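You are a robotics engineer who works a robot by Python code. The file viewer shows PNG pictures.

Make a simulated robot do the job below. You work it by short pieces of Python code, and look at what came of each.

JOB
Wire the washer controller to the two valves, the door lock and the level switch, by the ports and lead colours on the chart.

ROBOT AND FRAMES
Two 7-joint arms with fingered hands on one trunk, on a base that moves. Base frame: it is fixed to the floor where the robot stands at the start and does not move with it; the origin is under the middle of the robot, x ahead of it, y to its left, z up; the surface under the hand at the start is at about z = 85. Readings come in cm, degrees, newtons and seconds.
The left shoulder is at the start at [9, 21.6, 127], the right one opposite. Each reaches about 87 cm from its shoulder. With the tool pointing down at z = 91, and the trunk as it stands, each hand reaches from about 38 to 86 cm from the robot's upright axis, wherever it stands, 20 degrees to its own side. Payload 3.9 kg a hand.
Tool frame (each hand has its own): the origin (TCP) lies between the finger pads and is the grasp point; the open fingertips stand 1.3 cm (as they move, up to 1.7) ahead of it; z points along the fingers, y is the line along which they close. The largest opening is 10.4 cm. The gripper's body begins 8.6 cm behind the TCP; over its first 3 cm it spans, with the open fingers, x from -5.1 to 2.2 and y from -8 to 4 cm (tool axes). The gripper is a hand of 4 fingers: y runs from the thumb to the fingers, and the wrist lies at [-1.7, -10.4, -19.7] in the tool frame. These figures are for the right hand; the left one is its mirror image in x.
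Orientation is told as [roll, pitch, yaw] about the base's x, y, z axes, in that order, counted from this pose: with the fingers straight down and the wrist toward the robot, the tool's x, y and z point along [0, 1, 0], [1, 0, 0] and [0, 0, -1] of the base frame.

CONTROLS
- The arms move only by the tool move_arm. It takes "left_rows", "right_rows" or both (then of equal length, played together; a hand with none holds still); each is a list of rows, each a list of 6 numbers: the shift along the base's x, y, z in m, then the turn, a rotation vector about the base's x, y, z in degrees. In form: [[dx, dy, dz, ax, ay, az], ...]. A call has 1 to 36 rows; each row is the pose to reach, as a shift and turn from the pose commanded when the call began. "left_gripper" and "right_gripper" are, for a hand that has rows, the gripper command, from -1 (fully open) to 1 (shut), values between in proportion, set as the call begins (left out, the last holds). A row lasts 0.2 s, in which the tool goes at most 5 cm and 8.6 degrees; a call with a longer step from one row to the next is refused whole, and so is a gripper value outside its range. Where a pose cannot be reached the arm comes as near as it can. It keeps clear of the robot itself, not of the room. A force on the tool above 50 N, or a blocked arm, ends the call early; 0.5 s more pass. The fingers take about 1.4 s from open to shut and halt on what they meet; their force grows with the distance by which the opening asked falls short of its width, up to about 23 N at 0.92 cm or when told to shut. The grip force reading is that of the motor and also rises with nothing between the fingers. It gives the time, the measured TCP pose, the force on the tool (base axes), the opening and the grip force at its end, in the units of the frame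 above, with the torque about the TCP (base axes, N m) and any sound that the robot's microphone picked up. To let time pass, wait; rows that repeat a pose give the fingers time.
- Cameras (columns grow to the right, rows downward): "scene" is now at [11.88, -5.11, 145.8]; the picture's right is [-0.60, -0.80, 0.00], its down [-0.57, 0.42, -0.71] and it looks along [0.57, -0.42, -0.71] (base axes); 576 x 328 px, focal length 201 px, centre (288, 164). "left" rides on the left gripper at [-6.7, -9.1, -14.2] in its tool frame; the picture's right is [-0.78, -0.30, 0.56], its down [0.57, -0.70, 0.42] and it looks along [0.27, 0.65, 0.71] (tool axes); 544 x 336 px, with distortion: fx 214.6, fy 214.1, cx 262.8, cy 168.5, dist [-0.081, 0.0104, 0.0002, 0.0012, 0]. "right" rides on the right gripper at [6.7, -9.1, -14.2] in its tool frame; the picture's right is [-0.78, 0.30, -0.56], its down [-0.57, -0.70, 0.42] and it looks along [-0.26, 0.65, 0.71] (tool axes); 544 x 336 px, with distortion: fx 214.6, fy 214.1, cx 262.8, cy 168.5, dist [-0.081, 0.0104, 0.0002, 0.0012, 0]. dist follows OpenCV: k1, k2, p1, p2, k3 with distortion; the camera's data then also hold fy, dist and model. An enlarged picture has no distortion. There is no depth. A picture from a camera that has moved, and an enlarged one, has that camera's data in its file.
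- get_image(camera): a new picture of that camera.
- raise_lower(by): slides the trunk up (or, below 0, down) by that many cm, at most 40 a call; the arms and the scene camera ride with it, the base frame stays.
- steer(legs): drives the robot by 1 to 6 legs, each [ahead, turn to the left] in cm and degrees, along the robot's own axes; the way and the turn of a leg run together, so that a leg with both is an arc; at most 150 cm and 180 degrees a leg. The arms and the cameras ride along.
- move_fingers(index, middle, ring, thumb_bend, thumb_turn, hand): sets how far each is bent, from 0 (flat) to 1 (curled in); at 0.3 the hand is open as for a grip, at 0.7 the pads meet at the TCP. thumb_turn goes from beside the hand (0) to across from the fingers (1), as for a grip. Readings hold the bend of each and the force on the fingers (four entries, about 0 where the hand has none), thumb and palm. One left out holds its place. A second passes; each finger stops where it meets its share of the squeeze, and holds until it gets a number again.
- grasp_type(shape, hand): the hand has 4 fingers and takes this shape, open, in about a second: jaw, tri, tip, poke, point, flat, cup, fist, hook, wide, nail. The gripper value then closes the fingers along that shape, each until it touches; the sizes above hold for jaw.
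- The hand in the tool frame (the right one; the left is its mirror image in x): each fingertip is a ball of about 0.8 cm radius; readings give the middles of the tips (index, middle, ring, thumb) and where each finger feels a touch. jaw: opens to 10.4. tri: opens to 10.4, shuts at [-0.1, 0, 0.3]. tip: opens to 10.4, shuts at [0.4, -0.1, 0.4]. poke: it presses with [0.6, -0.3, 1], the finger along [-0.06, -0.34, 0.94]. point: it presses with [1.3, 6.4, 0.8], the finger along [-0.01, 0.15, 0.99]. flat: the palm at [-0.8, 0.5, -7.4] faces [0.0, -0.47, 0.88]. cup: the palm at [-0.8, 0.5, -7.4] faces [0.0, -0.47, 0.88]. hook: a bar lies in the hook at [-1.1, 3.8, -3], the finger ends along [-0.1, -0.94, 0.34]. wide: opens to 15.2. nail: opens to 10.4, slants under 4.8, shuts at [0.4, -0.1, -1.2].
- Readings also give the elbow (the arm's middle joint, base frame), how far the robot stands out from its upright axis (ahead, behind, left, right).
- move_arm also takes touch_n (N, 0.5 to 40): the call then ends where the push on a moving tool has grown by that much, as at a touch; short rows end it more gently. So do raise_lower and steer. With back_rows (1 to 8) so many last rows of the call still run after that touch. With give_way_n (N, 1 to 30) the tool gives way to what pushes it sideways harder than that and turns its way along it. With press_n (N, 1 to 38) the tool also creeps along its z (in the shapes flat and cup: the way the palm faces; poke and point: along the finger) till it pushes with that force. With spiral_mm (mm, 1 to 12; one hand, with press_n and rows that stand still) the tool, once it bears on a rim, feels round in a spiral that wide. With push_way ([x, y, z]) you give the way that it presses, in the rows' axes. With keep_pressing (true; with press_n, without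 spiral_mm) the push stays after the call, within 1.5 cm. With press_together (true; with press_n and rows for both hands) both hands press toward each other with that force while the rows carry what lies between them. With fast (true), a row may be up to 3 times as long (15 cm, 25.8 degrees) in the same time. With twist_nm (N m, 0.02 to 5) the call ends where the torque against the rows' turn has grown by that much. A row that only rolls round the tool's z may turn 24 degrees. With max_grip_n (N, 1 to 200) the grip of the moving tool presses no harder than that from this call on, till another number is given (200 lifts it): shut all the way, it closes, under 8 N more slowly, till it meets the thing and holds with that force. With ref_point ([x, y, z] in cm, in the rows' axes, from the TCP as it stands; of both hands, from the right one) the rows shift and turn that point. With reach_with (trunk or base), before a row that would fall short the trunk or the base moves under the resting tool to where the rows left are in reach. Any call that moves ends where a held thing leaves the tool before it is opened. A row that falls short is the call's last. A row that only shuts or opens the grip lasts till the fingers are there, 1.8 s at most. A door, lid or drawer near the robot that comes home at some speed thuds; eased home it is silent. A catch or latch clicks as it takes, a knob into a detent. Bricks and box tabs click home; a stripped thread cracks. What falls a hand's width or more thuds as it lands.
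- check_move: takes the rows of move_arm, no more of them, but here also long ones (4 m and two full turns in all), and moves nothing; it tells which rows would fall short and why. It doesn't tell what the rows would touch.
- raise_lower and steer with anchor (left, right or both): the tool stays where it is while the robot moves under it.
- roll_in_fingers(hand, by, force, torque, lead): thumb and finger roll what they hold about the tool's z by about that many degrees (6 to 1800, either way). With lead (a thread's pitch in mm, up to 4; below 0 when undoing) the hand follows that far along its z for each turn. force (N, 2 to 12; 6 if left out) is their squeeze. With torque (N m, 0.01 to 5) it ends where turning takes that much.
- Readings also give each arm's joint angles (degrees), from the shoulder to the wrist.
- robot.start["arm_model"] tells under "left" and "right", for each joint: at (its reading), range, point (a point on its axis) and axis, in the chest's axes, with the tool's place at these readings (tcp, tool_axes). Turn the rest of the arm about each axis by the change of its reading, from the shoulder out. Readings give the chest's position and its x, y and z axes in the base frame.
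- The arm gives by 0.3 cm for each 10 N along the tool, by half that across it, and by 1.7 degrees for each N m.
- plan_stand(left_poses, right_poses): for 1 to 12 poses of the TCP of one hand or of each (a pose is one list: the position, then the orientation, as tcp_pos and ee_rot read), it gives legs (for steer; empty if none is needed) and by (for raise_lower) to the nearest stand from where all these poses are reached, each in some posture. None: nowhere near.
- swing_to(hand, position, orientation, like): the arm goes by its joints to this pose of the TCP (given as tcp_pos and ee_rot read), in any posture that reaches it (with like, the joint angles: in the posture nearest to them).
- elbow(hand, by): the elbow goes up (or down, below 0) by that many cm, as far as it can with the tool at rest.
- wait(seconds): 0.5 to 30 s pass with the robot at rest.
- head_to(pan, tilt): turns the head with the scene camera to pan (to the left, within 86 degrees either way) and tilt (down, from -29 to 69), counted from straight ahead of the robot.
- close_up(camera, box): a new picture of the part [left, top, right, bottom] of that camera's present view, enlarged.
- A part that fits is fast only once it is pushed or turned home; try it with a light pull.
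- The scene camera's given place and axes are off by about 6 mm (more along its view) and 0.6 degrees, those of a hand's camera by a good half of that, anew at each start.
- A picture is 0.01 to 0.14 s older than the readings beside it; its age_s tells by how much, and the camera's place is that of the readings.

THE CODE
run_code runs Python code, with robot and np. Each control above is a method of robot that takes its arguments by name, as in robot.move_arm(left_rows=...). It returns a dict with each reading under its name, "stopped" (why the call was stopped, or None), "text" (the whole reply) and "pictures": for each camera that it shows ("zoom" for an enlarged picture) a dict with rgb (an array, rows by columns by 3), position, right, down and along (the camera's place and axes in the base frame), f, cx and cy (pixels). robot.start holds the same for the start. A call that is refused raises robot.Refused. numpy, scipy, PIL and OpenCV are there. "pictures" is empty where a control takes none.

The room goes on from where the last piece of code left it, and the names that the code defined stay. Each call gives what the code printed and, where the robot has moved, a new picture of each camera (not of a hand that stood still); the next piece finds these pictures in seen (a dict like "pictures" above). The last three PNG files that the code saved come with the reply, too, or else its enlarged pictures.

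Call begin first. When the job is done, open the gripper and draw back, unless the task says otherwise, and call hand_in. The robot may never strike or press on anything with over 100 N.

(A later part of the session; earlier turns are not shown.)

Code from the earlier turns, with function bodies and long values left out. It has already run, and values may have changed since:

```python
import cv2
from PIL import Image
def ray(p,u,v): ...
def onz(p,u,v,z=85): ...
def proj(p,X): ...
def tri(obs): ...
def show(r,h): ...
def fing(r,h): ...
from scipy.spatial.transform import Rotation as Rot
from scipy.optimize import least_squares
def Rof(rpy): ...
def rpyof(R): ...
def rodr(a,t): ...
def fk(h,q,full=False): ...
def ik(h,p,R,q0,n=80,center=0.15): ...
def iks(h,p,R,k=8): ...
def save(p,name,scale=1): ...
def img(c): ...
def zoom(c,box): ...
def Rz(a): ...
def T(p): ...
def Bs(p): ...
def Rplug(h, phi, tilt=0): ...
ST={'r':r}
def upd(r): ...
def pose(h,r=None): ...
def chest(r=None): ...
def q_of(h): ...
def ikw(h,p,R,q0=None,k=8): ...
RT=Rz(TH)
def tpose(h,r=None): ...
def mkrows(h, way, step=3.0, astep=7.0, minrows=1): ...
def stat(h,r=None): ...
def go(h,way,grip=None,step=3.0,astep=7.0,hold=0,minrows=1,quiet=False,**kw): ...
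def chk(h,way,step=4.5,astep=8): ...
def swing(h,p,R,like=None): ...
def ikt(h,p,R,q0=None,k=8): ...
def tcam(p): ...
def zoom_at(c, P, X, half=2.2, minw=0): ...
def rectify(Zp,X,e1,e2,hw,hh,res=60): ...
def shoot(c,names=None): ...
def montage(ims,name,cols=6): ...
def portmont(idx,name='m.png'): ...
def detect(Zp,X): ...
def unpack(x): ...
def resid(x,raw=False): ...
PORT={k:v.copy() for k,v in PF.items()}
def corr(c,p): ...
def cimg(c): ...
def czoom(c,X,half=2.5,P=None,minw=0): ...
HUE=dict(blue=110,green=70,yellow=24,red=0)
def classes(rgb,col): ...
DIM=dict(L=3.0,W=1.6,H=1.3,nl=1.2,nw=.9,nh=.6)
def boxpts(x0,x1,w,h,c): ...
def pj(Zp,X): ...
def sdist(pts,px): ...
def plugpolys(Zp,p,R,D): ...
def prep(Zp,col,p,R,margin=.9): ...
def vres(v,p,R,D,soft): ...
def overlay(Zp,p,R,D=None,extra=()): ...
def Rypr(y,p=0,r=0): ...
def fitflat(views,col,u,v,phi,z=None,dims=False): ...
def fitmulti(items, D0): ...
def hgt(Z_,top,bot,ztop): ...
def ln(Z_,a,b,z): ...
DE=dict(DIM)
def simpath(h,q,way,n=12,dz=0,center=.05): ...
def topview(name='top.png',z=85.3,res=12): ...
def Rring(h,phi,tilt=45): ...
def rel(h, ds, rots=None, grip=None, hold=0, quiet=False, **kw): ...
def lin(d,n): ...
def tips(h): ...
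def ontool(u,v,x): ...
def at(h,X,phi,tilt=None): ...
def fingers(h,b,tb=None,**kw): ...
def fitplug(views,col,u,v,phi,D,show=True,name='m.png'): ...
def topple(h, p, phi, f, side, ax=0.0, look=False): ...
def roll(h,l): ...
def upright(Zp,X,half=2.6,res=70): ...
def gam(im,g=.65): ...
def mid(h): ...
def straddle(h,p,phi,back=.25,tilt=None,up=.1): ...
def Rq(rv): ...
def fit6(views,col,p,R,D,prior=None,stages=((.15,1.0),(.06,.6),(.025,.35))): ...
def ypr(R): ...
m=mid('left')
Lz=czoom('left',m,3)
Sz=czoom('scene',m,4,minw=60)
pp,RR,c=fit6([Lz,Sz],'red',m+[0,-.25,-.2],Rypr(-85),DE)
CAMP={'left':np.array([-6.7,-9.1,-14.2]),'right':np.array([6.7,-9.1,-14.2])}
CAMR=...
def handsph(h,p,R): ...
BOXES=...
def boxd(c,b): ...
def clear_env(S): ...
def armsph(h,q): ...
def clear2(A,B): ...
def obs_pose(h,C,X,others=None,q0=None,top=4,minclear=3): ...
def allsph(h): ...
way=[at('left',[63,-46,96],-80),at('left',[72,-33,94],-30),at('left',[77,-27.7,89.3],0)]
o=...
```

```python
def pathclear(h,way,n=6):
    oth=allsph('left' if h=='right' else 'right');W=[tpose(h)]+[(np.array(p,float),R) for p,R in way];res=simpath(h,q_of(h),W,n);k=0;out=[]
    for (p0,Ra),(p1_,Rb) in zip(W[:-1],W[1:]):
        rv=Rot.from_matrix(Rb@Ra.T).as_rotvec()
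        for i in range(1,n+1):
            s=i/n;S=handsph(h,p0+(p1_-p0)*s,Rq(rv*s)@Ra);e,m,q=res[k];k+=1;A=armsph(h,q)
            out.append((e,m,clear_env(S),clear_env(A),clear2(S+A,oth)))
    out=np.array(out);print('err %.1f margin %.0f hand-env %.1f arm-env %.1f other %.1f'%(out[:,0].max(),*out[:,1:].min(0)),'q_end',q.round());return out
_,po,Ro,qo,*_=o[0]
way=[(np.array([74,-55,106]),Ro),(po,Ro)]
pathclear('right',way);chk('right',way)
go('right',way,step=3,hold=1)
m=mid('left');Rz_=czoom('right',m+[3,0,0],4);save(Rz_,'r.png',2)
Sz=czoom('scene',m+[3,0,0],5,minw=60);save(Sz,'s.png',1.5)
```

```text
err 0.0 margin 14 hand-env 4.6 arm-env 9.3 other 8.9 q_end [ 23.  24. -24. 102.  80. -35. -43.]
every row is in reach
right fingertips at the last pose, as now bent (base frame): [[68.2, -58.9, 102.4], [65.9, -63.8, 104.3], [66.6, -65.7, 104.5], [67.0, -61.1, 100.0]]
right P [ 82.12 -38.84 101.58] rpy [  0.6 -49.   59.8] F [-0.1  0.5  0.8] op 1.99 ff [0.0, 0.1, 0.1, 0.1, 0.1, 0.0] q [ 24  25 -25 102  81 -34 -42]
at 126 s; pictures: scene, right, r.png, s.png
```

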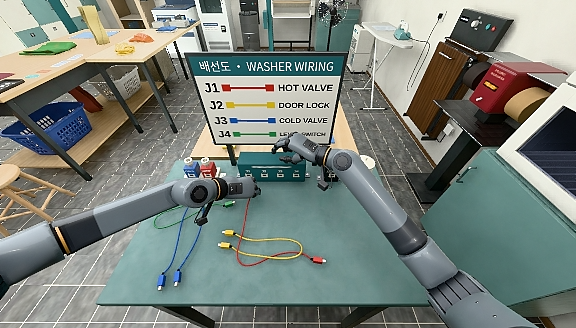

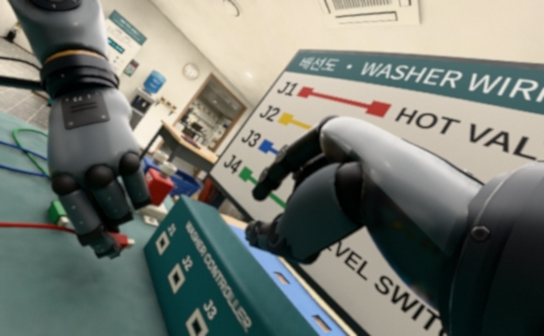

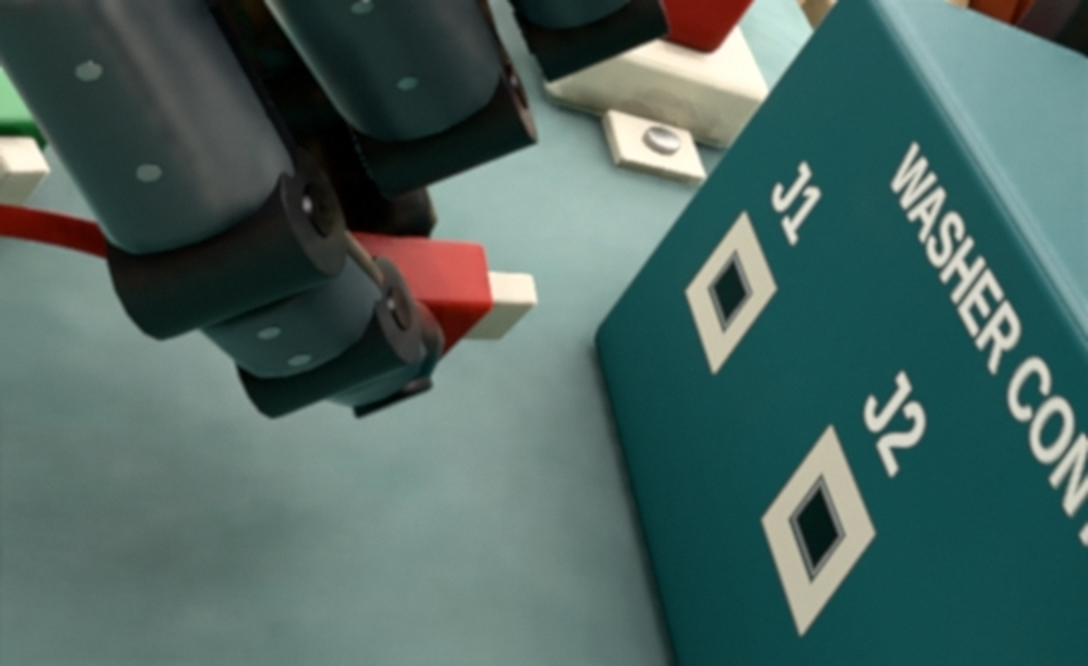

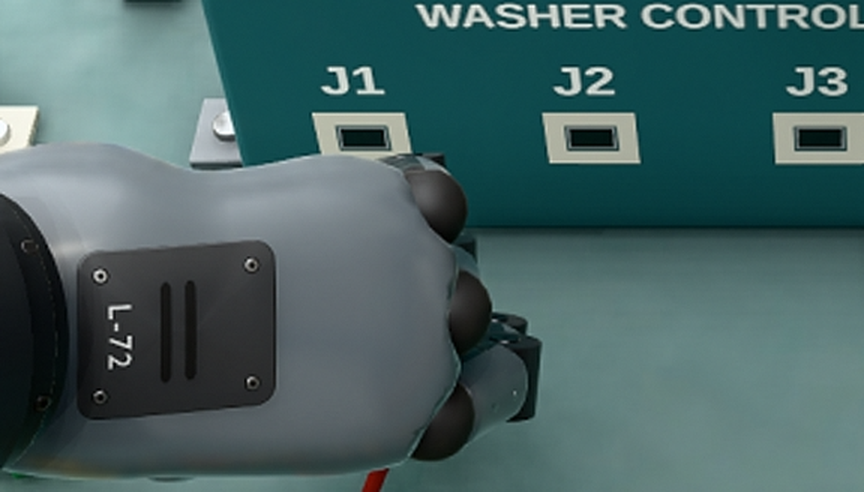

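```python
def classes(rgb,col):
    im=cv2.GaussianBlur(np.asarray(rgb).astype('uint8'),(0,0),0.8)
    hsv=cv2.cvtColor(im,cv2.COLOR_RGB2HSV).astype(float);Hh,S,V=hsv[...,0],hsv[...,1],hsv[...,2]
    dh=np.abs((Hh-HUE[col]+90)%180-90)
    body=(dh<(11 if col in('green','blue') else 12))&(S>(115 if col!='yellow' else 100))&(V>62)
    body=cv2.morphologyEx(body.astype('uint8'),cv2.MORPH_OPEN,np.ones((3,3)))>0
    nose=((S<45)&(V>205))|((S<80)&(V>105)&((Hh<55)|(Hh>170)))
    nose&=~body
    unk=(V<112)&~body&~nose
    return body,nose,unk
def prep(Zp,col,p,R,margin=.9):
    body,nose,unk=classes(Zp['rgb'],col);b,n=plugpolys(Zp,p,R,DIM);sc=Zp['f']/((p-Zp['position'])@Zp['along'])
    Hh,W=body.shape;st=max(1,int(sc/22));yy,xx=np.mgrid[0:Hh:st,0:W:st];px=np.stack([xx.ravel(),yy.ravel()],1).astype(float)
    # cut the cable off the body mask
    k=max(3,int(sc*.55)|1);thick=cv2.dilate(cv2.morphologyEx(body.astype('uint8'),cv2.MORPH_OPEN,cv2.getStructuringElement(cv2.MORPH_ELLIPSE,(k,k))),np.ones((k//2|1,k//2|1)))>0
    db=sdist(b,px);dn=sdist(n,px)
    keep=(np.minimum(db,dn)<margin*sc)&~(body&~thick)[yy,xx].ravel()
    nn=nose[yy,xx].ravel();keep&=~(nn&(dn>margin*sc))
    if 'ignore' in Zp: keep&=~Zp['ignore'][yy,xx].ravel()
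    w=np.where(unk[yy,xx].ravel(),Zp.get('wu',.12),1.)
    return dict(Z=Zp,px=px[keep]+.5,b=body[yy,xx].ravel()[keep].astype(float),n=nn[keep].astype(float),sc=sc,w=w[keep])
def vres(v,p,R,D,soft):
    b,n=plugpolys(v['Z'],p,R,D);s=soft*v['sc']
    mb=1/(1+np.exp(np.clip(sdist(b,v['px'])/s,-30,30)));mn=1/(1+np.exp(np.clip(sdist(n,v['px'])/s,-30,30)))
    if (v['Z']['position']-p)@R[:,0]>D['L']/2: mb=mb*(1-mn)
    else: mn=mn*(1-mb)
    return np.r_[(mb-v['b'])*v['w'],(mn-v['n'])*v['w']*v['Z'].get('wn',1.)]*v['Z'].get('w',1.)*np.sqrt(4000/len(v['px']))
def fit6(views,col,p,R,D,prior=None,stages=((.12,.9),(.05,.55),(.025,.3)),sig=.12):
    DIM.update(D);p=np.array(p,float);off=np.zeros((len(views),3))
    for soft,mg in stages:
        V=[prep(Z_,col,p+o_,R,mg) for Z_,o_ in zip(views,off)]
        def f(y):
            pp=p+y[:3];RR=Rq(y[3:6])@R;of=y[6:].reshape(-1,3)
            o=[vres(v_,pp+o_,RR,D,soft) for v_,o_ in zip(V,of)]+[y[6:]/sig*1.5]
            if prior is not None: o.append(prior(pp,RR))
            return np.concatenate(o)
        s=least_squares(f,np.r_[np.zeros(6),off.ravel()],max_nfev=15);p=p+s.x[:3];R=Rq(s.x[3:6])@R;off=s.x[6:].reshape(-1,3)
    return p,R,s.cost,off
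def showfit(views,p,R,off,name='fit.png',extra=()):
    montage([gam(overlay(Z_,p+o_,R,extra=extra),.75) for Z_,o_ in zip(views,off)],name,2)
m=mid('left');Lz=czoom('left',m,2.6);Rz_=czoom('right',m+[1.5,0,0],3)
pp,RR,c,off=fit6([Lz,Rz_],'red',m+[.3,0,-.2],Rypr(10),DE,prior=lambda p,R:np.array([(p-m)@R[:,1]/.1]));print(pp,ypr(RR),c,m,off)
showfit([Lz,Rz_],pp,RR,off)
```

```text
[ 77.2  -28.96  89.21] [ 8.44 -1.53 12.71] 60.39685155136936 [ 76.98 -29.14  89.57] [[ 0.1   0.07  0.14]
 [-0.11 -0.04 -0.13]]
at 126 s; pictures: fit.png
```

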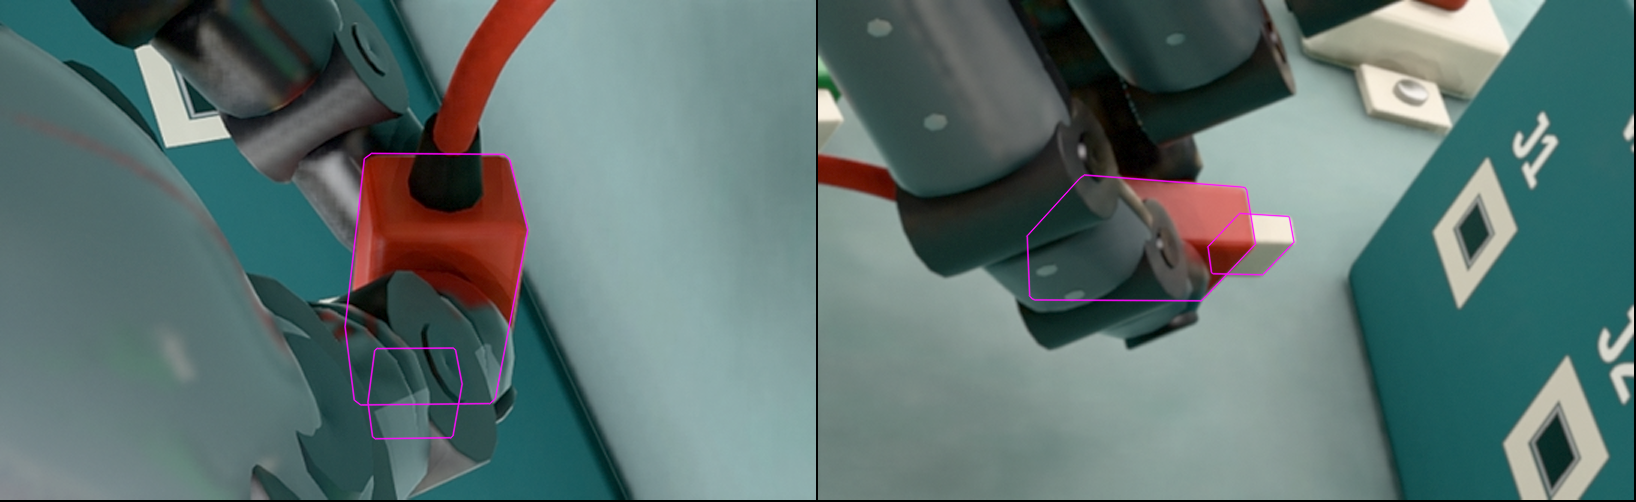

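```python
def register(c,Zp,ports,P=None):
    # shift the view so that the seen ports fall on their known places
    P=P or cimg(c);ds=[]
    for n in ports:
        Zq=czoom(c,PORT[n],2.2,P,minw=60)
        if Zq is None: continue
        X,sc=detect(Zq,PORT[n])
        if sc<.8: continue
        d=X-P['position'];d/=np.linalg.norm(d);e=PORT[n]-X;ds.append(e-d*(e@d))
    if ds: Zp['position']=Zp['position']+np.mean(ds,0)
    print('  reg',c,np.round(ds,2).tolist());return Zp
HELD={}
def sethold(h,p,R):
    tp_,tR=tpose(h);HELD[h]=(tR.T@(p-tp_),tR.T@R)
def plugnow(h):
    tp_,tR=tpose(h);return tp_+tR@HELD[h][0],tR@HELD[h][1]
NOSE=2.18
def align(h,p,R,tipgoal,Rg=np.eye(3),n=None,**kw):
    tip=p+R[:,0]*NOSE;rv=np.degrees(Rot.from_matrix(Rg@R.T).as_rotvec());d=np.array(tipgoal)-tip
    n=n or int(max(np.linalg.norm(d)/.8,np.linalg.norm(rv)/3))+2
    return rel(h,lin(d,n),lin(rv,n),ref_point=tip-tpose(h)[0],hold=2,**kw)
def measure(h,col,obs,D,ports,hports=(),show=True):
    p,R=plugnow(h);m=mid(h);vs=[register(h,czoom(h,p,2.6),hports)]+[register(c,czoom(c,p+R[:,0]*1.5,3,minw=60),ports) for c in obs]
    ax=1 if D['W']<D['H'] or True else 2
    g=tips(h)[0]-tips(h)[3];ax=1 if abs(g@R[:,1])>abs(g@R[:,2]) else 2
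    p,R,c,off=fit6(vs,col,p,R,D,prior=lambda p,R:np.array([(p-m)@R[:,ax]/.15]))
    if show: showfit(vs,p,R,off)
    sethold(h,p,R);print('plug',p,'ypr',ypr(R),'cost %.0f'%c,'tip',p+R[:,0]*NOSE,'off',off.round(2).tolist());return p,R,off
sethold('left',pp,RR)
align('left',pp,RR,PORT['J1']-[1,0,0])
pp,RR,off=measure('left','red',['right'],DE,['J1','J2']);print(PORT['J1'])
```

```text
left P [ 80.97 -25.39  90.06] rpy [ 48.3 -13.1 -98.2] F [0.5 0.5 0. ] op 0.87 ff [14.3, 0.0, 0.0, 0.1, 14.5, 0.0] q [ 18  50 -34  82 -54  37  43]  
  reg left []
  reg right [[0.16, 0.07, 0.28], [0.19, 0.1, 0.31]]
plug [ 80.79 -26.83  89.59] ypr [-25.32 -12.66   6.11] cost 166 tip [ 82.72 -27.74  90.07] off [[-0.08, 0.0, -0.07], [0.07, -0.03, 0.06]]
[ 83.96 -26.72  89.15]
at 128 s; pictures: scene, left, fit.png
```

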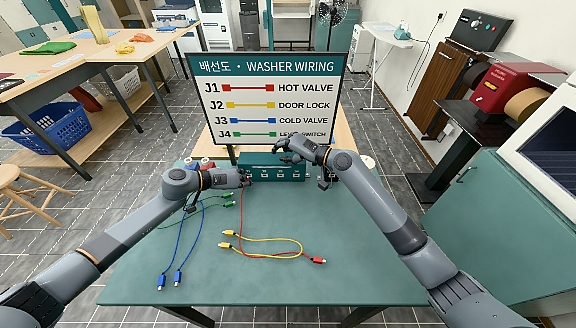

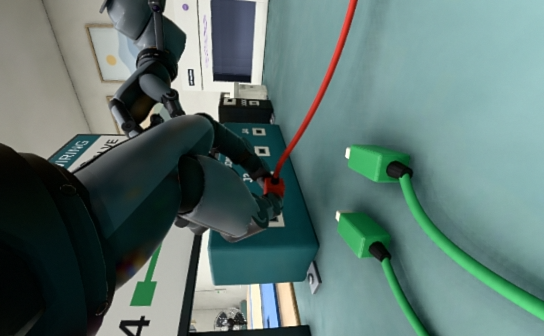

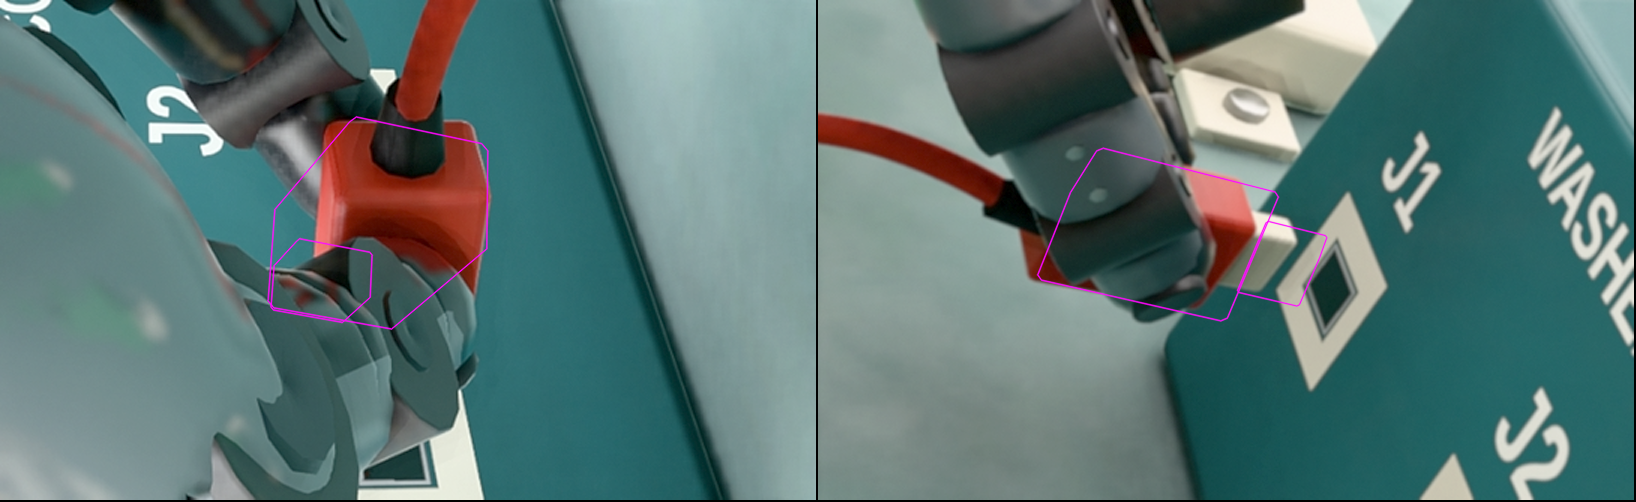

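```python
Rt_=Rof([48.1,-.2,-90]);HELD['left']=(Rt_.T@(np.array([77.25,-28.92,89.28])-[77.38,-28.03,90.23]),Rt_.T@Rypr(8.44,-1.53,12.71))
def maskface(Zp,col):
    # ignore whitish pixels that lie over a bezel or label
    body,nose,unk=classes(Zp['rgb'],col);M=np.zeros(body.shape,'uint8')
    for n,X in PORT.items():
        Q=np.array([X+[0,a,b] for a,b in((1.45,-1.25),(1.45,2.6),(-1.45,2.6),(-1.45,-1.25))])
        if ((Q-Zp['position'])@Zp['along']).min()>2: cv2.fillPoly(M,[np.clip(pj(Zp,Q),-5000,5000).astype('int32')],1)
    Zp['ignore']=(M>0)&(cv2.dilate(nose.astype('uint8'),np.ones((5,5)))>0)&~body;return Zp
def measure(h,col,obs,D,ports,hports=(),show=True,sr=4):
    p,R=plugnow(h);R_0=R.copy();m=mid(h);vs=[register(h,czoom(h,p,2.6),hports)]+[register(c,czoom(c,p+R[:,0]*1.5,3,minw=60),ports) for c in obs]
    vs=[maskface(Z_,col) for Z_ in vs];vs[0]['wn']=0
    g=tips(h)[0]-tips(h)[3];ax=1 if abs(g@R[:,1])>abs(g@R[:,2]) else 2
    p,R,c,off=fit6(vs,col,p,R,D,prior=lambda p,R:np.r_[(p-m)@R[:,ax]/.2,np.degrees(Rot.from_matrix(R@R_0.T).as_rotvec())/sr])
    if show: showfit(vs,p,R,off)
    sethold(h,p,R);print('plug',p,'ypr',ypr(R),'cost %.0f'%c,'tip',p+R[:,0]*NOSE,'off',off.round(2).tolist());return p,R,off
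pp,RR,off=measure('left','red',['right'],DE,['J1','J2'],['J3','J4']);print(PORT['J1'])
```

```text
reg left [[0.01, -0.01, 0.11], [0.03, 0.0, 0.08]]
  reg right [[0.16, 0.07, 0.28], [0.19, 0.1, 0.31]]
plug [ 80.69 -26.54  89.46] ypr [-0.72 -0.78 -1.73] cost 51 tip [ 82.87 -26.57  89.49] off [[-0.03, -0.02, -0.0], [0.03, 0.02, 0.0]]
[ 83.96 -26.72  89.15]
at 128 s; pictures: fit.png
```

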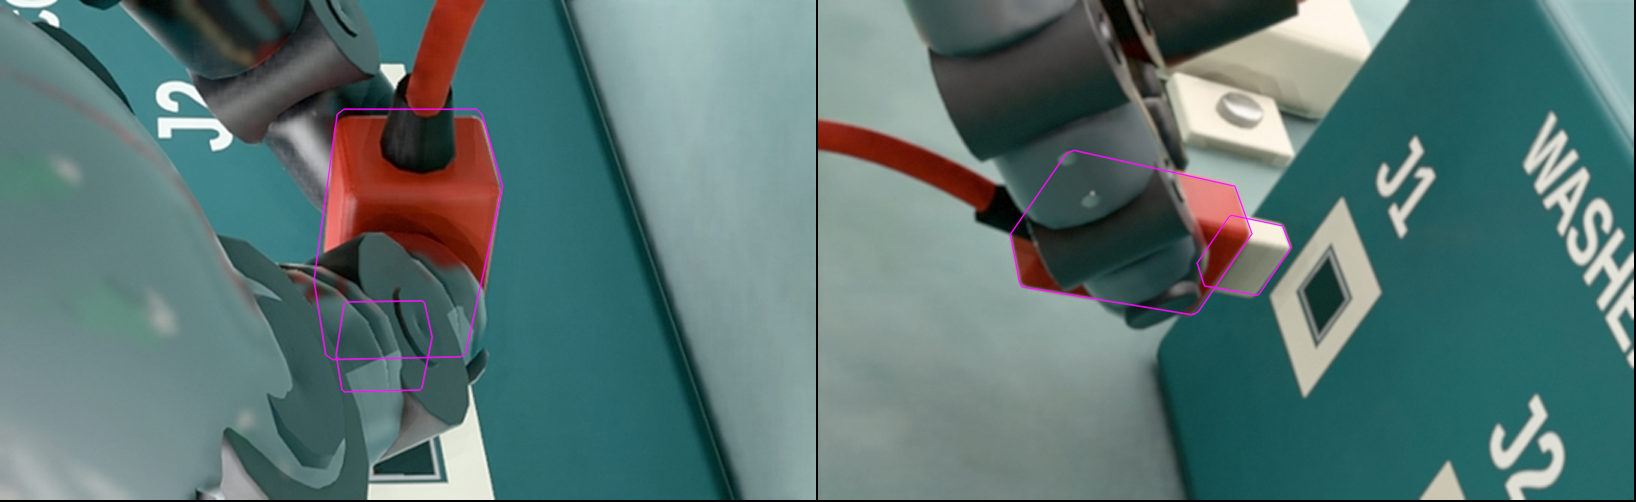

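```python
align('left',pp,RR,PORT['J1']-[.5,0,0])
pp,RR,off=measure('left','red',['right'],DE,['J1','J2'],['J3','J4'],show=False)
d=PORT['J1']-(pp+RR[:,0]*NOSE);print(d)
rel('left',lin([0,d[1],d[2]],2),hold=1)
r=rel('left',lin([1.5,0,0],25),touch_n=3)
r=upd(robot.wait(seconds=.6));stat('left')
pp,RR,off=measure('left','red',['right'],DE,['J2'],['J3','J4'])
```

```text
left P [ 81.77 -25.65  89.77] rpy [ 47.2 -11.4 -97.7] F [ 0.1 -0.7 -0.2] op 0.87 ff [14.4, 0.0, 0.0, 0.0, 14.3, 0.1] q [ 20  50 -36  80 -56  36  45]  
  reg left [[0.07, 0.02, 0.14]]
  reg right [[0.14, 0.1, 0.3], [0.19, 0.1, 0.31]]
plug [ 81.42 -26.68  89.13] ypr [0.01 0.5  0.01] cost 43 tip [ 83.6  -26.68  89.11] off [[-0.02, 0.0, -0.02], [0.02, 0.01, 0.02]]
[ 0.36 -0.03  0.05]
left P [ 81.51 -25.69  89.71] rpy [ 47.2 -11.4 -97.7] F [-0.3 -0.6 -0.1] op 0.87 ff [14.4, 0.0, 0.0, 0.0, 14.3, 0.0] q [ 20  50 -36  81 -56  36  45]  
left P [ 82.17 -25.69  89.73] rpy [ 47.2 -11.4 -97.7] F [-1.3  0.6  0.5] op 0.87 ff [14.7, 0.0, 0.0, 0.0, 14.9, 0.0] q [ 21  50 -37  79 -55  36  45] STOP stopped in row 14 (left hand): the force on the tool changed by as much as was asked; the commanded pose now lies on the row's line, as far along as the tool got
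left P [ 82.17 -25.7   89.73] rpy [ 47.2 -11.4 -97.7] F [-1.5  0.3  0.3] op 0.87 ff [14.6, 0.0, 0.1, 0.1, 15.0, 0.1] q [ 21  50 -37  79 -55  36  45]  
  reg left [[-0.06, -0.06, 0.14], [-0.03, -0.03, 0.1]]
  reg right [[0.19, 0.1, 0.31]]
plug [ 81.93 -26.76  89.21] ypr [ 1.22  2.93 -1.11] cost 36 tip [ 84.1  -26.72  89.1 ] off [[-0.02, -0.02, -0.05], [0.02, 0.02, 0.05]]
at 134 s; pictures: scene, left, fit.png
```

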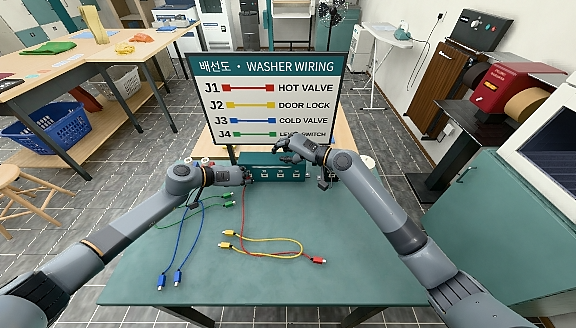

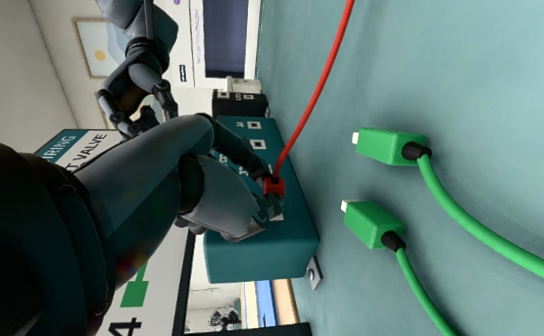

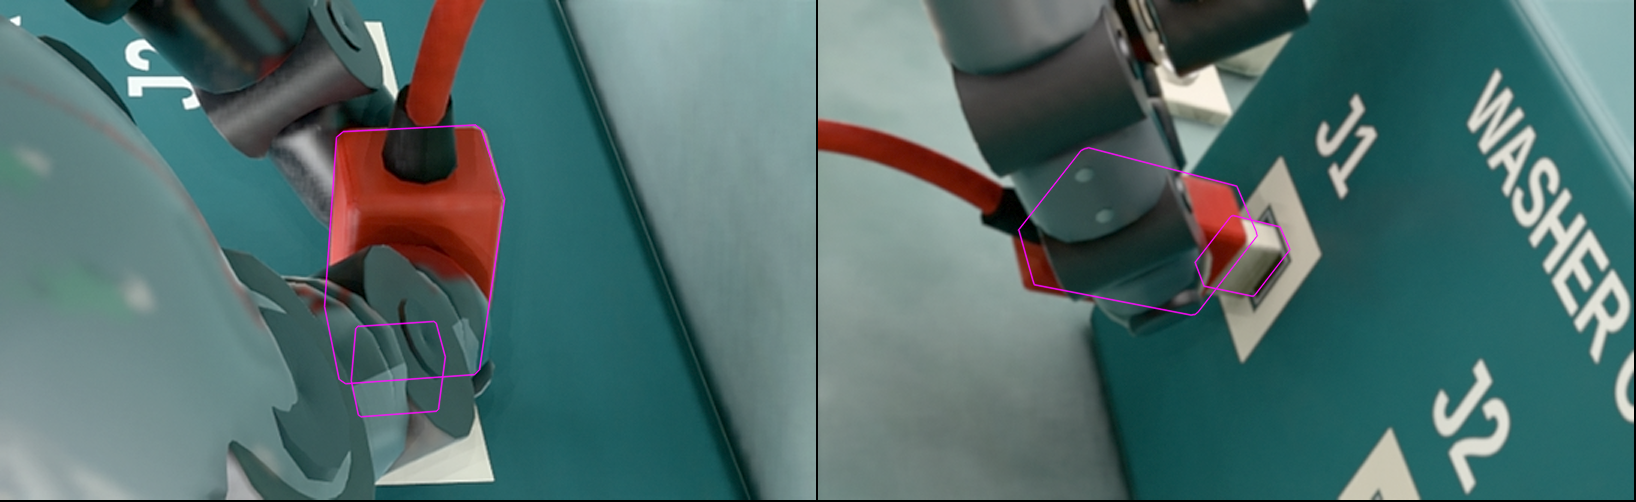

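```python
r=rel('left',[[0,0,0]],hold=2,press_n=5,spiral_mm=2.5,push_way=[1,0,0]);print(r['text'][:600]);fing(r,'left')
pp,RR,off=measure('left','red',['right'],DE,['J2'],['J3','J4'])
```

```text
left P [ 82.25 -25.55  90.36] rpy [ 46.8 -11.4 -98. ] F [-2.9  0.2 -0.1] op 0.82 ff [14.8, 0.0, 0.0, 0.0, 15.2, 0.0] q [ 22  51 -37  80 -55  37  46]  
clock: 150.6
left_tcp_pos: [71.69, -47.73, 90.36]
left_ee_rot: [46.8, -11.4, -114.4]
left_ft_force: [-3.8, 1.9, -1.3]
left_mean force: [-2.75, 0.99, -0.09]
left_ft_torque: [-0.02, 0.05, -0.06]
left_opening: 0.82
left_grip_force: 14.4
left_shape: fingers
left_bend: [0.59, 1.0, 1.0, 0.74, 0.98]
left_finger forces: [14.8, 0.0, 0.0, 0.0, 15.2, 0.0]
left_fingertips: [[-0.92, 2.22, 0.38], [1.11, -0.73, -5.65], [2.95, -0.97, -6.26], [-0.77, -0.01, -0.1]]
left_touch: [[-0.92, 1.76, 0.31], -, -, [-0.85, 0.49, 0.01]]
left_joint angles: [21.9, 50.7, -37.2, 79.8, -54.9, 36.8, 45.9]
left_elbow: [37.56, -10
  bend [0.59, 1.0, 1.0, 0.74, 0.98] tips [[-0.92, 2.22, 0.38], [1.11, -0.73, -5.65], [2.95, -0.97, -6.26], [-0.77, -0.01, -0.1]] ff [14.8, 0.0, 0.0, 0.0, 15.2, 0.0]
  reg left [[0.07, 0.01, 0.16], [0.1, 0.03, 0.14]]
  reg right [[0.2, 0.09, 0.31]]
plug [ 81.83 -26.75  89.81] ypr [ 0.58  5.87 -1.81] cost 37 tip [ 83.99 -26.73  89.59] off [[-0.04, -0.04, -0.07], [0.04, 0.03, 0.07]]
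at 151 s; pictures: scene, left, fit.png
```

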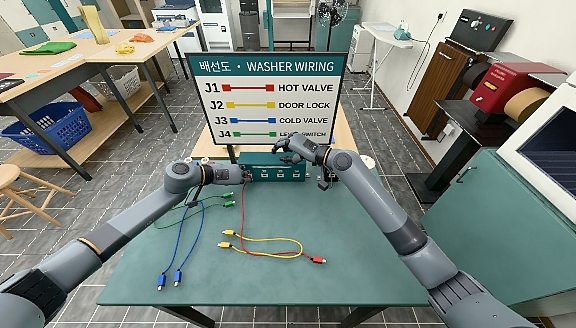

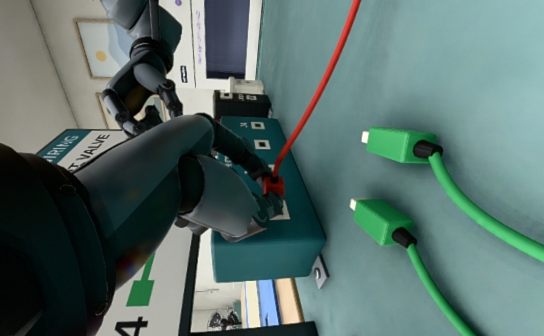

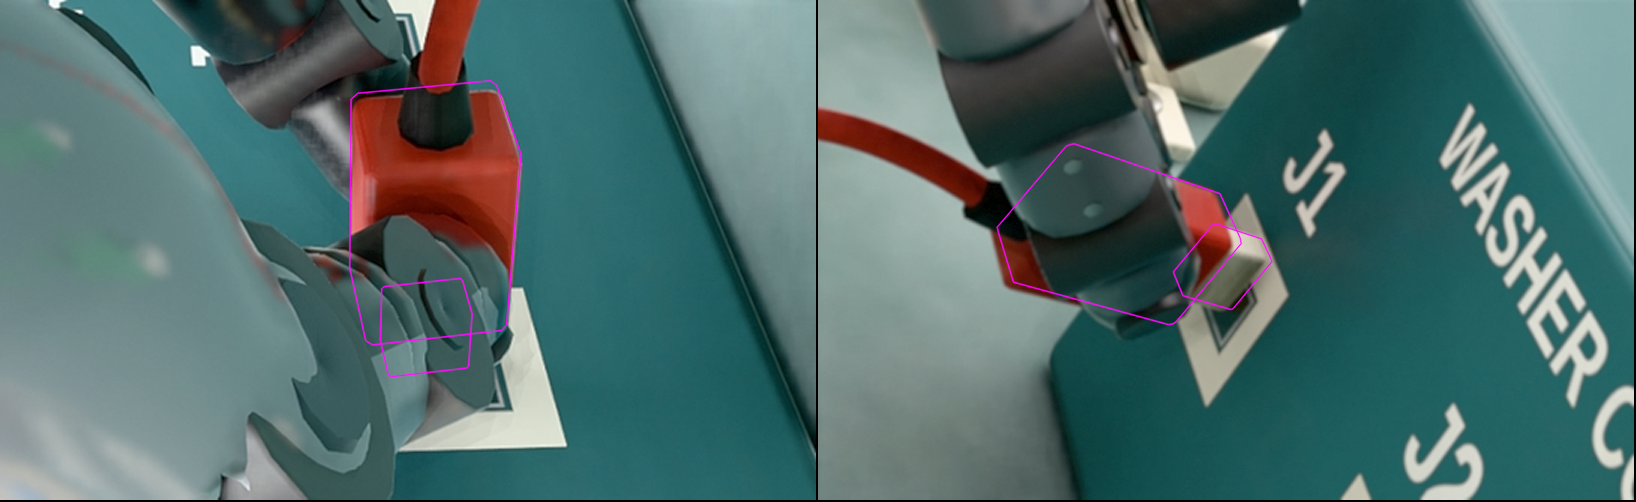

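```python
rel('left',lin([-4,0,1],5),hold=1)
def hand_for(h,tip,Rp,hold=None):
    a,Bm=hold or HELD[h];R=Rp@Bm.T;return np.array(tip,float)-Rp[:,0]*NOSE-R@a,R
print(HELD['left'])
Mx=np.diag([-1.,1,1]);My=np.diag([1.,-1,1])
HL=HELD['left'];HR=(Mx@HL[0],Mx@HL[1]@My)
for h,H_,ro in(('left',HL,90),('right',HR,-90)):
  for n in PORT:
    p,R=hand_for(h,PORT[n]+[.85,0,0],Rypr(0,0,ro),H_)
    print(h,n,[(round(o[0]),o[1].round().astype(int).tolist()) for o in ikt(h,p,R,k=10)[:3]])
p,R=hand_for('left',PORT['J1']+[.85,0,0],Rypr(0,0,90))
for c,r_ in handsph('left',p,R): print((c-PORT['J1']).round(1),r_)
```

```text
left P [ 78.36 -25.41  91.43] rpy [ 46.9 -11.4 -97.9] F [-0.5 -0.3  0. ] op 0.82 ff [14.8, 0.1, 0.1, 0.1, 14.8, 0.1] q [ 16  56 -35  90 -55  34  48]  
(array([-0.75,  1.12,  0.36]), array([[ 0.62,  0.02,  0.78],
       [-0.17, -0.97,  0.15],
       [ 0.77, -0.22, -0.6 ]]))
left cold [(41, [32, 56, -56, 99, 18, -74, -84]), (41, [31, 56, -55, 99, 18, -74, -85]), (36, [17, 33, -28, 95, -1, -79, -108])]
left hot [(38, [45, 55, -72, 100, 23, -77, -73]), (30, [75, 57, -95, 88, -134, 65, 105]), (30, [74, 57, -94, 88, -134, 65, 105])]
left J1 [(37, [83, 34, -99, 77, -127, 73, 114]), (33, [69, 37, -96, 93, 37, -82, -55]), (10, [19, -13, -5, 91, 141, 82, 46])]
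left J2 [(27, [65, 26, -88, 84, 33, -88, -59]), (25, [59, 24, -81, 83, 27, -90, -63]), (23, [34, 2, -45, 74, -15, -92, -92])]
left J3 [(34, [88, 11, -104, 56, -117, 73, 114]), (34, [89, 11, -104, 56, -116, 73, 114]), (24, [61, 13, -80, 72, 27, -91, -64])]
left J4 [(26, [77, 3, -97, 61, 48, -84, -55]), (24, [67, 1, -84, 58, 33, -88, -62]), (22, [88, -1, -102, 40, -115, 74, 109])]
left lock []
left level []
right cold []
right hot []
right J1 []
right J2 [(3, [79, -20, -102, 28, 58, -77, -63]), (3, [79, -20, -102, 28, 57, -77, -64])]
right J3 [(24, [75, 1, -94, 59, 45, -85, -57]), (24, [72, 1, -91, 58, 41, -86, -58]), (22, [65, -1, -81, 55, 29, -89, -64])]
right J4 [(34, [87, 11, -101, 55, -119, 75, 113]), (33, [89, 10, -104, 55, -116, 73, 113]), (31, [75, 14, -97, 74, 45, -84, -53])]
right lock [(39, [85, 34, -102, 77, -125, 71, 114]), (38, [84, 34, -102, 77, -126, 71, 114]), (35, [81, 35, -97, 77, -129, 73, 112])]
right level [(37, [52, 53, -79, 99, 26, -78, -68]), (32, [37, 46, -60, 97, 15, -83, -81]), (31, [77, 53, -96, 86, -133, 66, 107])]
[-1.8 -0.3 -0.8] 1.2
[-1.1  0.3  3.1] 1.2
[-4.8 -2.5 -2. ] 1.3
[-2.9 -3.6 -0.1] 1.3
[-1.7 -5.4  0.5] 1.3
[-8.5 -5.3 -0.1] 1.4
[-5.7 -8.6  0.4] 1.4
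[-7.8 -7.3  4.4] 4
[-4.7 -2.3  6.2] 1.8
[-7.5 -4.4  9. ] 2.2
[-10.   -9.3   9.2] 4.3
[-13.3 -12.3  15.7] 5
[-14.5  -2.6  13.1] 2.6
[-16.6  -5.1  15.8] 2.2
at 152 s; pictures: scene, left
```

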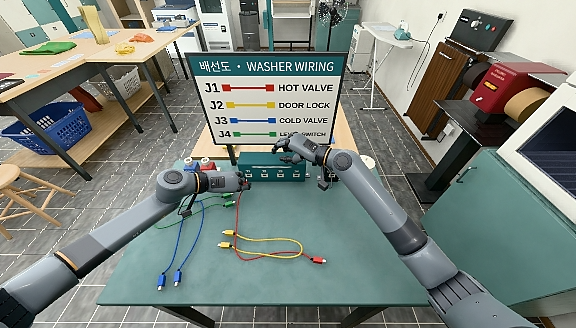

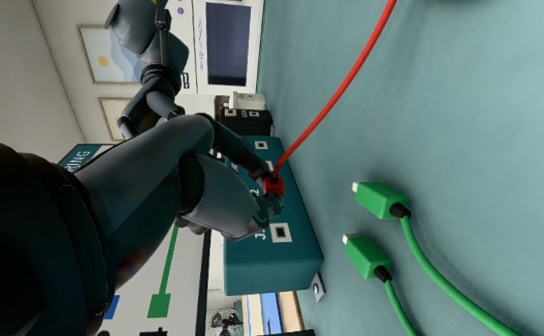

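```python
pp,RR,off=measure('left','red',['right'],DE,['J1','J2'],['J1'],sr=8)
way=[(np.array([76,-58,106]),tpose('right')[1]),(np.array([68,-78,102]),Rof([0,0,25]))]
pathclear('right',way);go('right',way,step=3.5)
way=[hand_for('left',[78,-27,94],Rypr(0,0,30)),hand_for('left',[78,-27,94],Rypr(0,0,60)),hand_for('left',[78,-27,93],Rypr(0,0,90)),hand_for('left',[80,-28.5,90],Rypr(0,0,90))]
pathclear('left',way);chk('left',way)
```

```text
reg left [[0.0, -0.03, 0.09]]
  reg right [[0.16, 0.07, 0.27], [0.18, 0.1, 0.31]]
plug [ 77.99 -26.64  90.75] ypr [0.68 3.49 0.7 ] cost 64 tip [ 80.17 -26.62  90.61] off [[-0.03, -0.02, 0.01], [0.03, 0.01, -0.01]]
err 0.0 margin 16 hand-env 5.9 arm-env 10.6 other 13.8 q_end [-12.  70.  13. 128.  72. -65.   3.]
right P [ 67.83 -77.94 101.93] rpy [-0.1  0.  24.9] F [-0.1  0.4 -0.3] op 1.99 ff [0.0, 0.0, 0.0, 0.1, 0.1, 0.1] q [-14  72  14 128  74 -63   4]  
err 0.0 margin 29 hand-env 1.8 arm-env 13.7 other 28.3 q_end [  84.   35.  -98.   87. -127.   78.  122.]
every row is in reach
left fingertips at the last pose, as now bent (base frame): [[66.2, -49.4, 89.0], [62.3, -53.1, 93.4], [62.6, -55.0, 93.9], [66.2, -49.4, 91.3]]
at 156 s; pictures: scene, right, fit.png
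```

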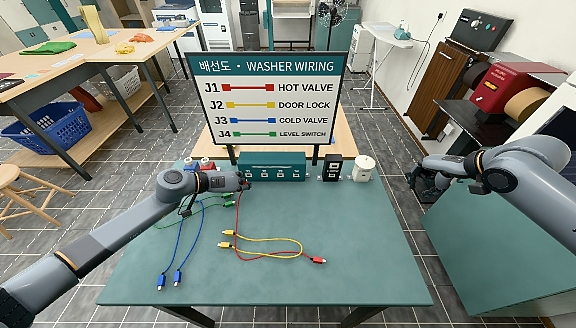

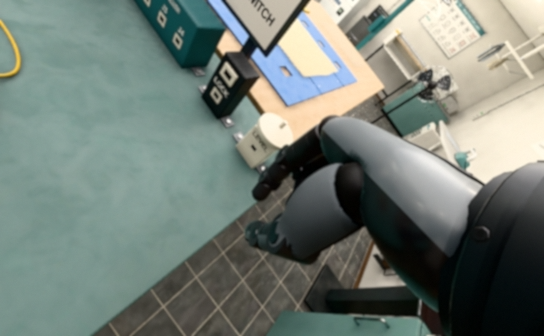

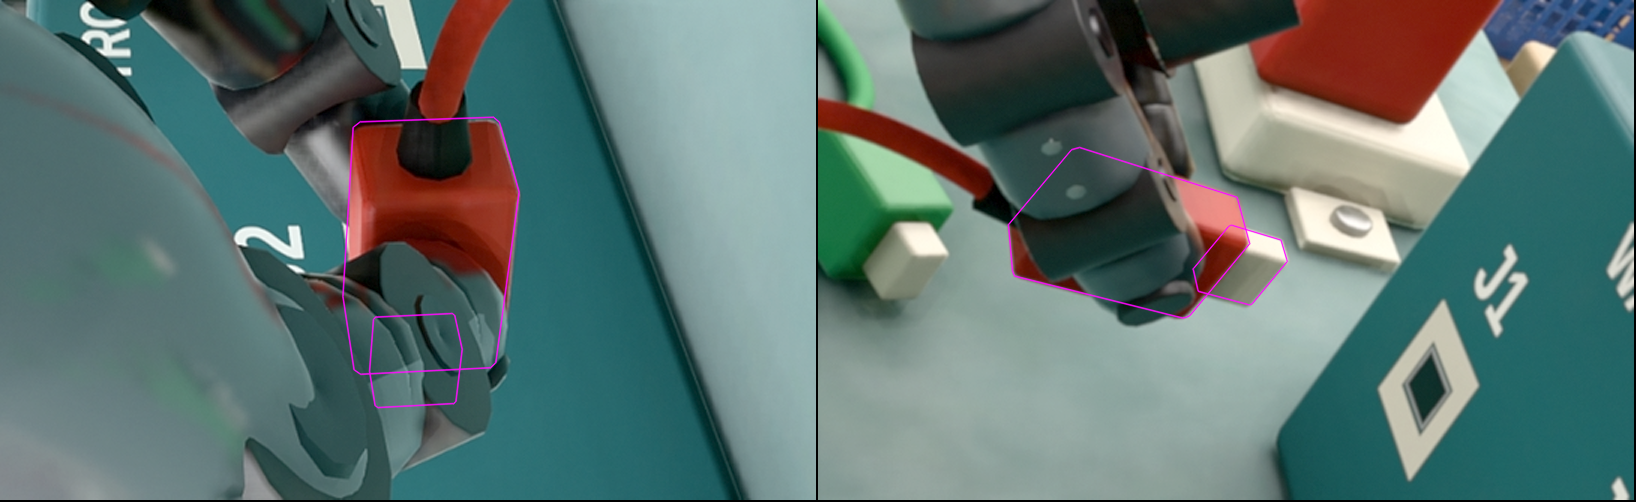

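```python
sethold('left',pp+off[0]-np.array([0,-.03,.09]),RR)
way=[hand_for('left',[78,-27,94],Rypr(0,0,30)),hand_for('left',[78,-27,94],Rypr(0,0,60)),hand_for('left',[78,-27,93],Rypr(0,0,90)),hand_for('left',[81,-29,90],Rypr(0,0,90))]
go('left',way,step=2,astep=6,hold=2);fing(ST['r'],'left')
p,R=plugnow('left');print(p,ypr(R))
Lz=czoom('left',p,5.5);Image.fromarray(gam(overlay(Lz,p,R,extra=[PORT['J1'],PORT['J2']]),.75)).save('l.png')
save(czoom('scene',p,8,minw=60),'s.png',1.5)
```

```text
left P [ 79.14 -29.77  91.21] rpy [  10.9   75.3 -128.6] F [ 0.2 -0.3 -0.2] op 0.81 ff [14.0, 0.0, 0.0, 0.1, 13.9, 0.1] q [  67   35  -77   86 -142   88  111]  
  bend [0.59, 1.0, 1.0, 0.74, 0.98] tips [[-0.92, 2.22, 0.38], [1.11, -0.73, -5.65], [2.95, -0.97, -6.26], [-0.64, 0.02, -0.04]] ff [14.0, 0.0, 0.0, 0.1, 13.9, 0.1]
[ 78.68 -29.08  90.12] [ 0.06  0.03 90.22]
at 161 s; pictures: scene, left, l.png, s.png
```

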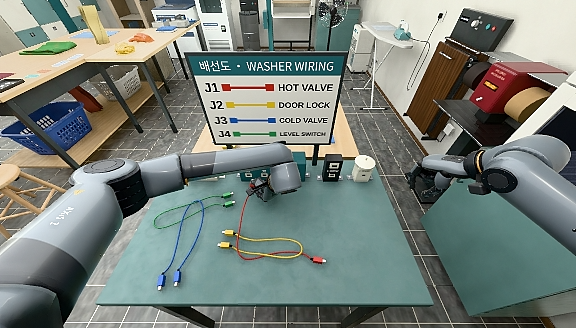

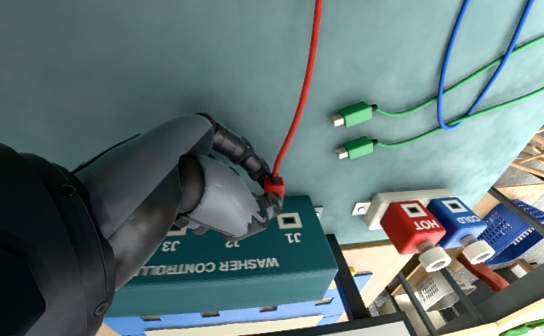

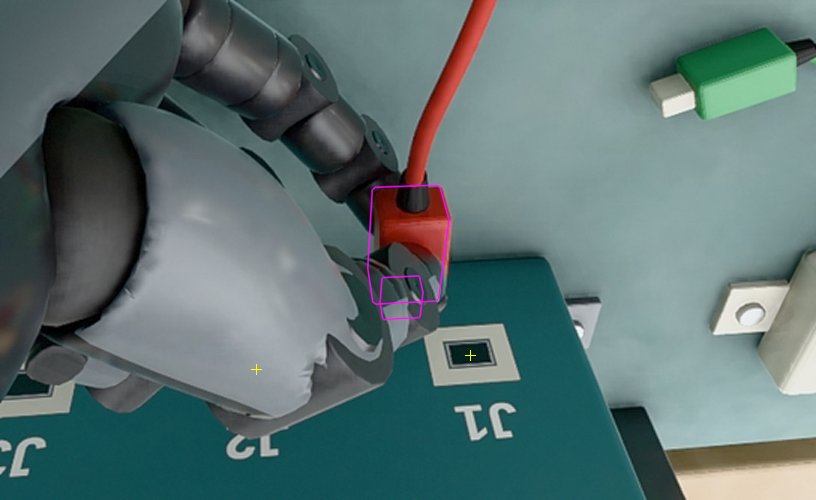

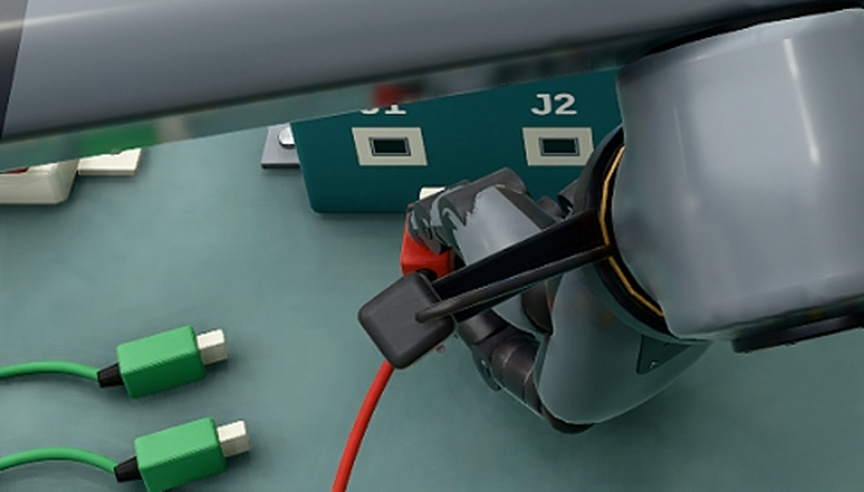

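```python
def regfull(c,ports,P=None,sig=.25):
    P=P or cimg(c);A=np.eye(3)/sig**2;b_=np.zeros(3);used=[]
    for n in ports:
        Zq=czoom(c,PORT[n],2.2,P,minw=60)
        if Zq is None: continue
        X,sc=detect(Zq,PORT[n])
        if sc<.85: continue
        d=X-P['position'];dist=np.linalg.norm(d);d/=dist;M=np.eye(3)-np.outer(d,d);s_=.02+.004*dist+.004*np.linalg.norm(PORT[n]-PORT[ports[0]])
        A+=M/s_**2;b_+=M@(PORT[n]-X)/s_**2;used.append((n,(M@(PORT[n]-X)).round(2).tolist()))
    sh=np.linalg.solve(A,b_);print('  reg',c,sh,used);return sh
sh=regfull('left',['J1','hot','cold'])
p,R=plugnow('left');p=p+sh;print('tip',p+R[:,0]*NOSE)
align('left',p,R,PORT['J1']-[.6,0,0],Rypr(0,0,90),touch_n=4)
sh=regfull('left',['J1','hot','cold']);p,R=plugnow('left');p=p+sh;print('tip',p+R[:,0]*NOSE,PORT['J1'],ypr(R))
Lz=czoom('left',p,3.5);Lz['position']=Lz['position']+sh
Sz=czoom('scene',p+[2,0,0],4,minw=50)
montage([gam(overlay(Z_,p,R,extra=[PORT['J1']]),.75) for Z_ in (Lz,Sz)],'fit.png',2)
```

```text
reg left [0.03 0.03 0.07] [('J1', [0.04, 0.04, 0.06]), ('hot', [0.04, 0.03, 0.1]), ('cold', [0.03, 0.04, 0.12])]
tip [ 80.89 -29.05  90.2 ]
left P [ 81.58 -27.4   90.07] rpy [  10.9   75.3 -128.6] F [ 0.2  0.2 -0.5] op 0.81 ff [14.0, 0.1, 0.0, 0.0, 14.0, 0.0] q [  66   36  -77   82 -143   84  108]  
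  reg left [0.08 0.02 0.12] [('hot', [0.12, 0.02, 0.16]), ('cold', [0.11, 0.03, 0.18])]
tip [ 83.37 -26.7   89.11] [ 83.96 -26.72  89.15] [ 0.06  0.03 90.22]
at 163 s; pictures: scene, left, fit.png
```

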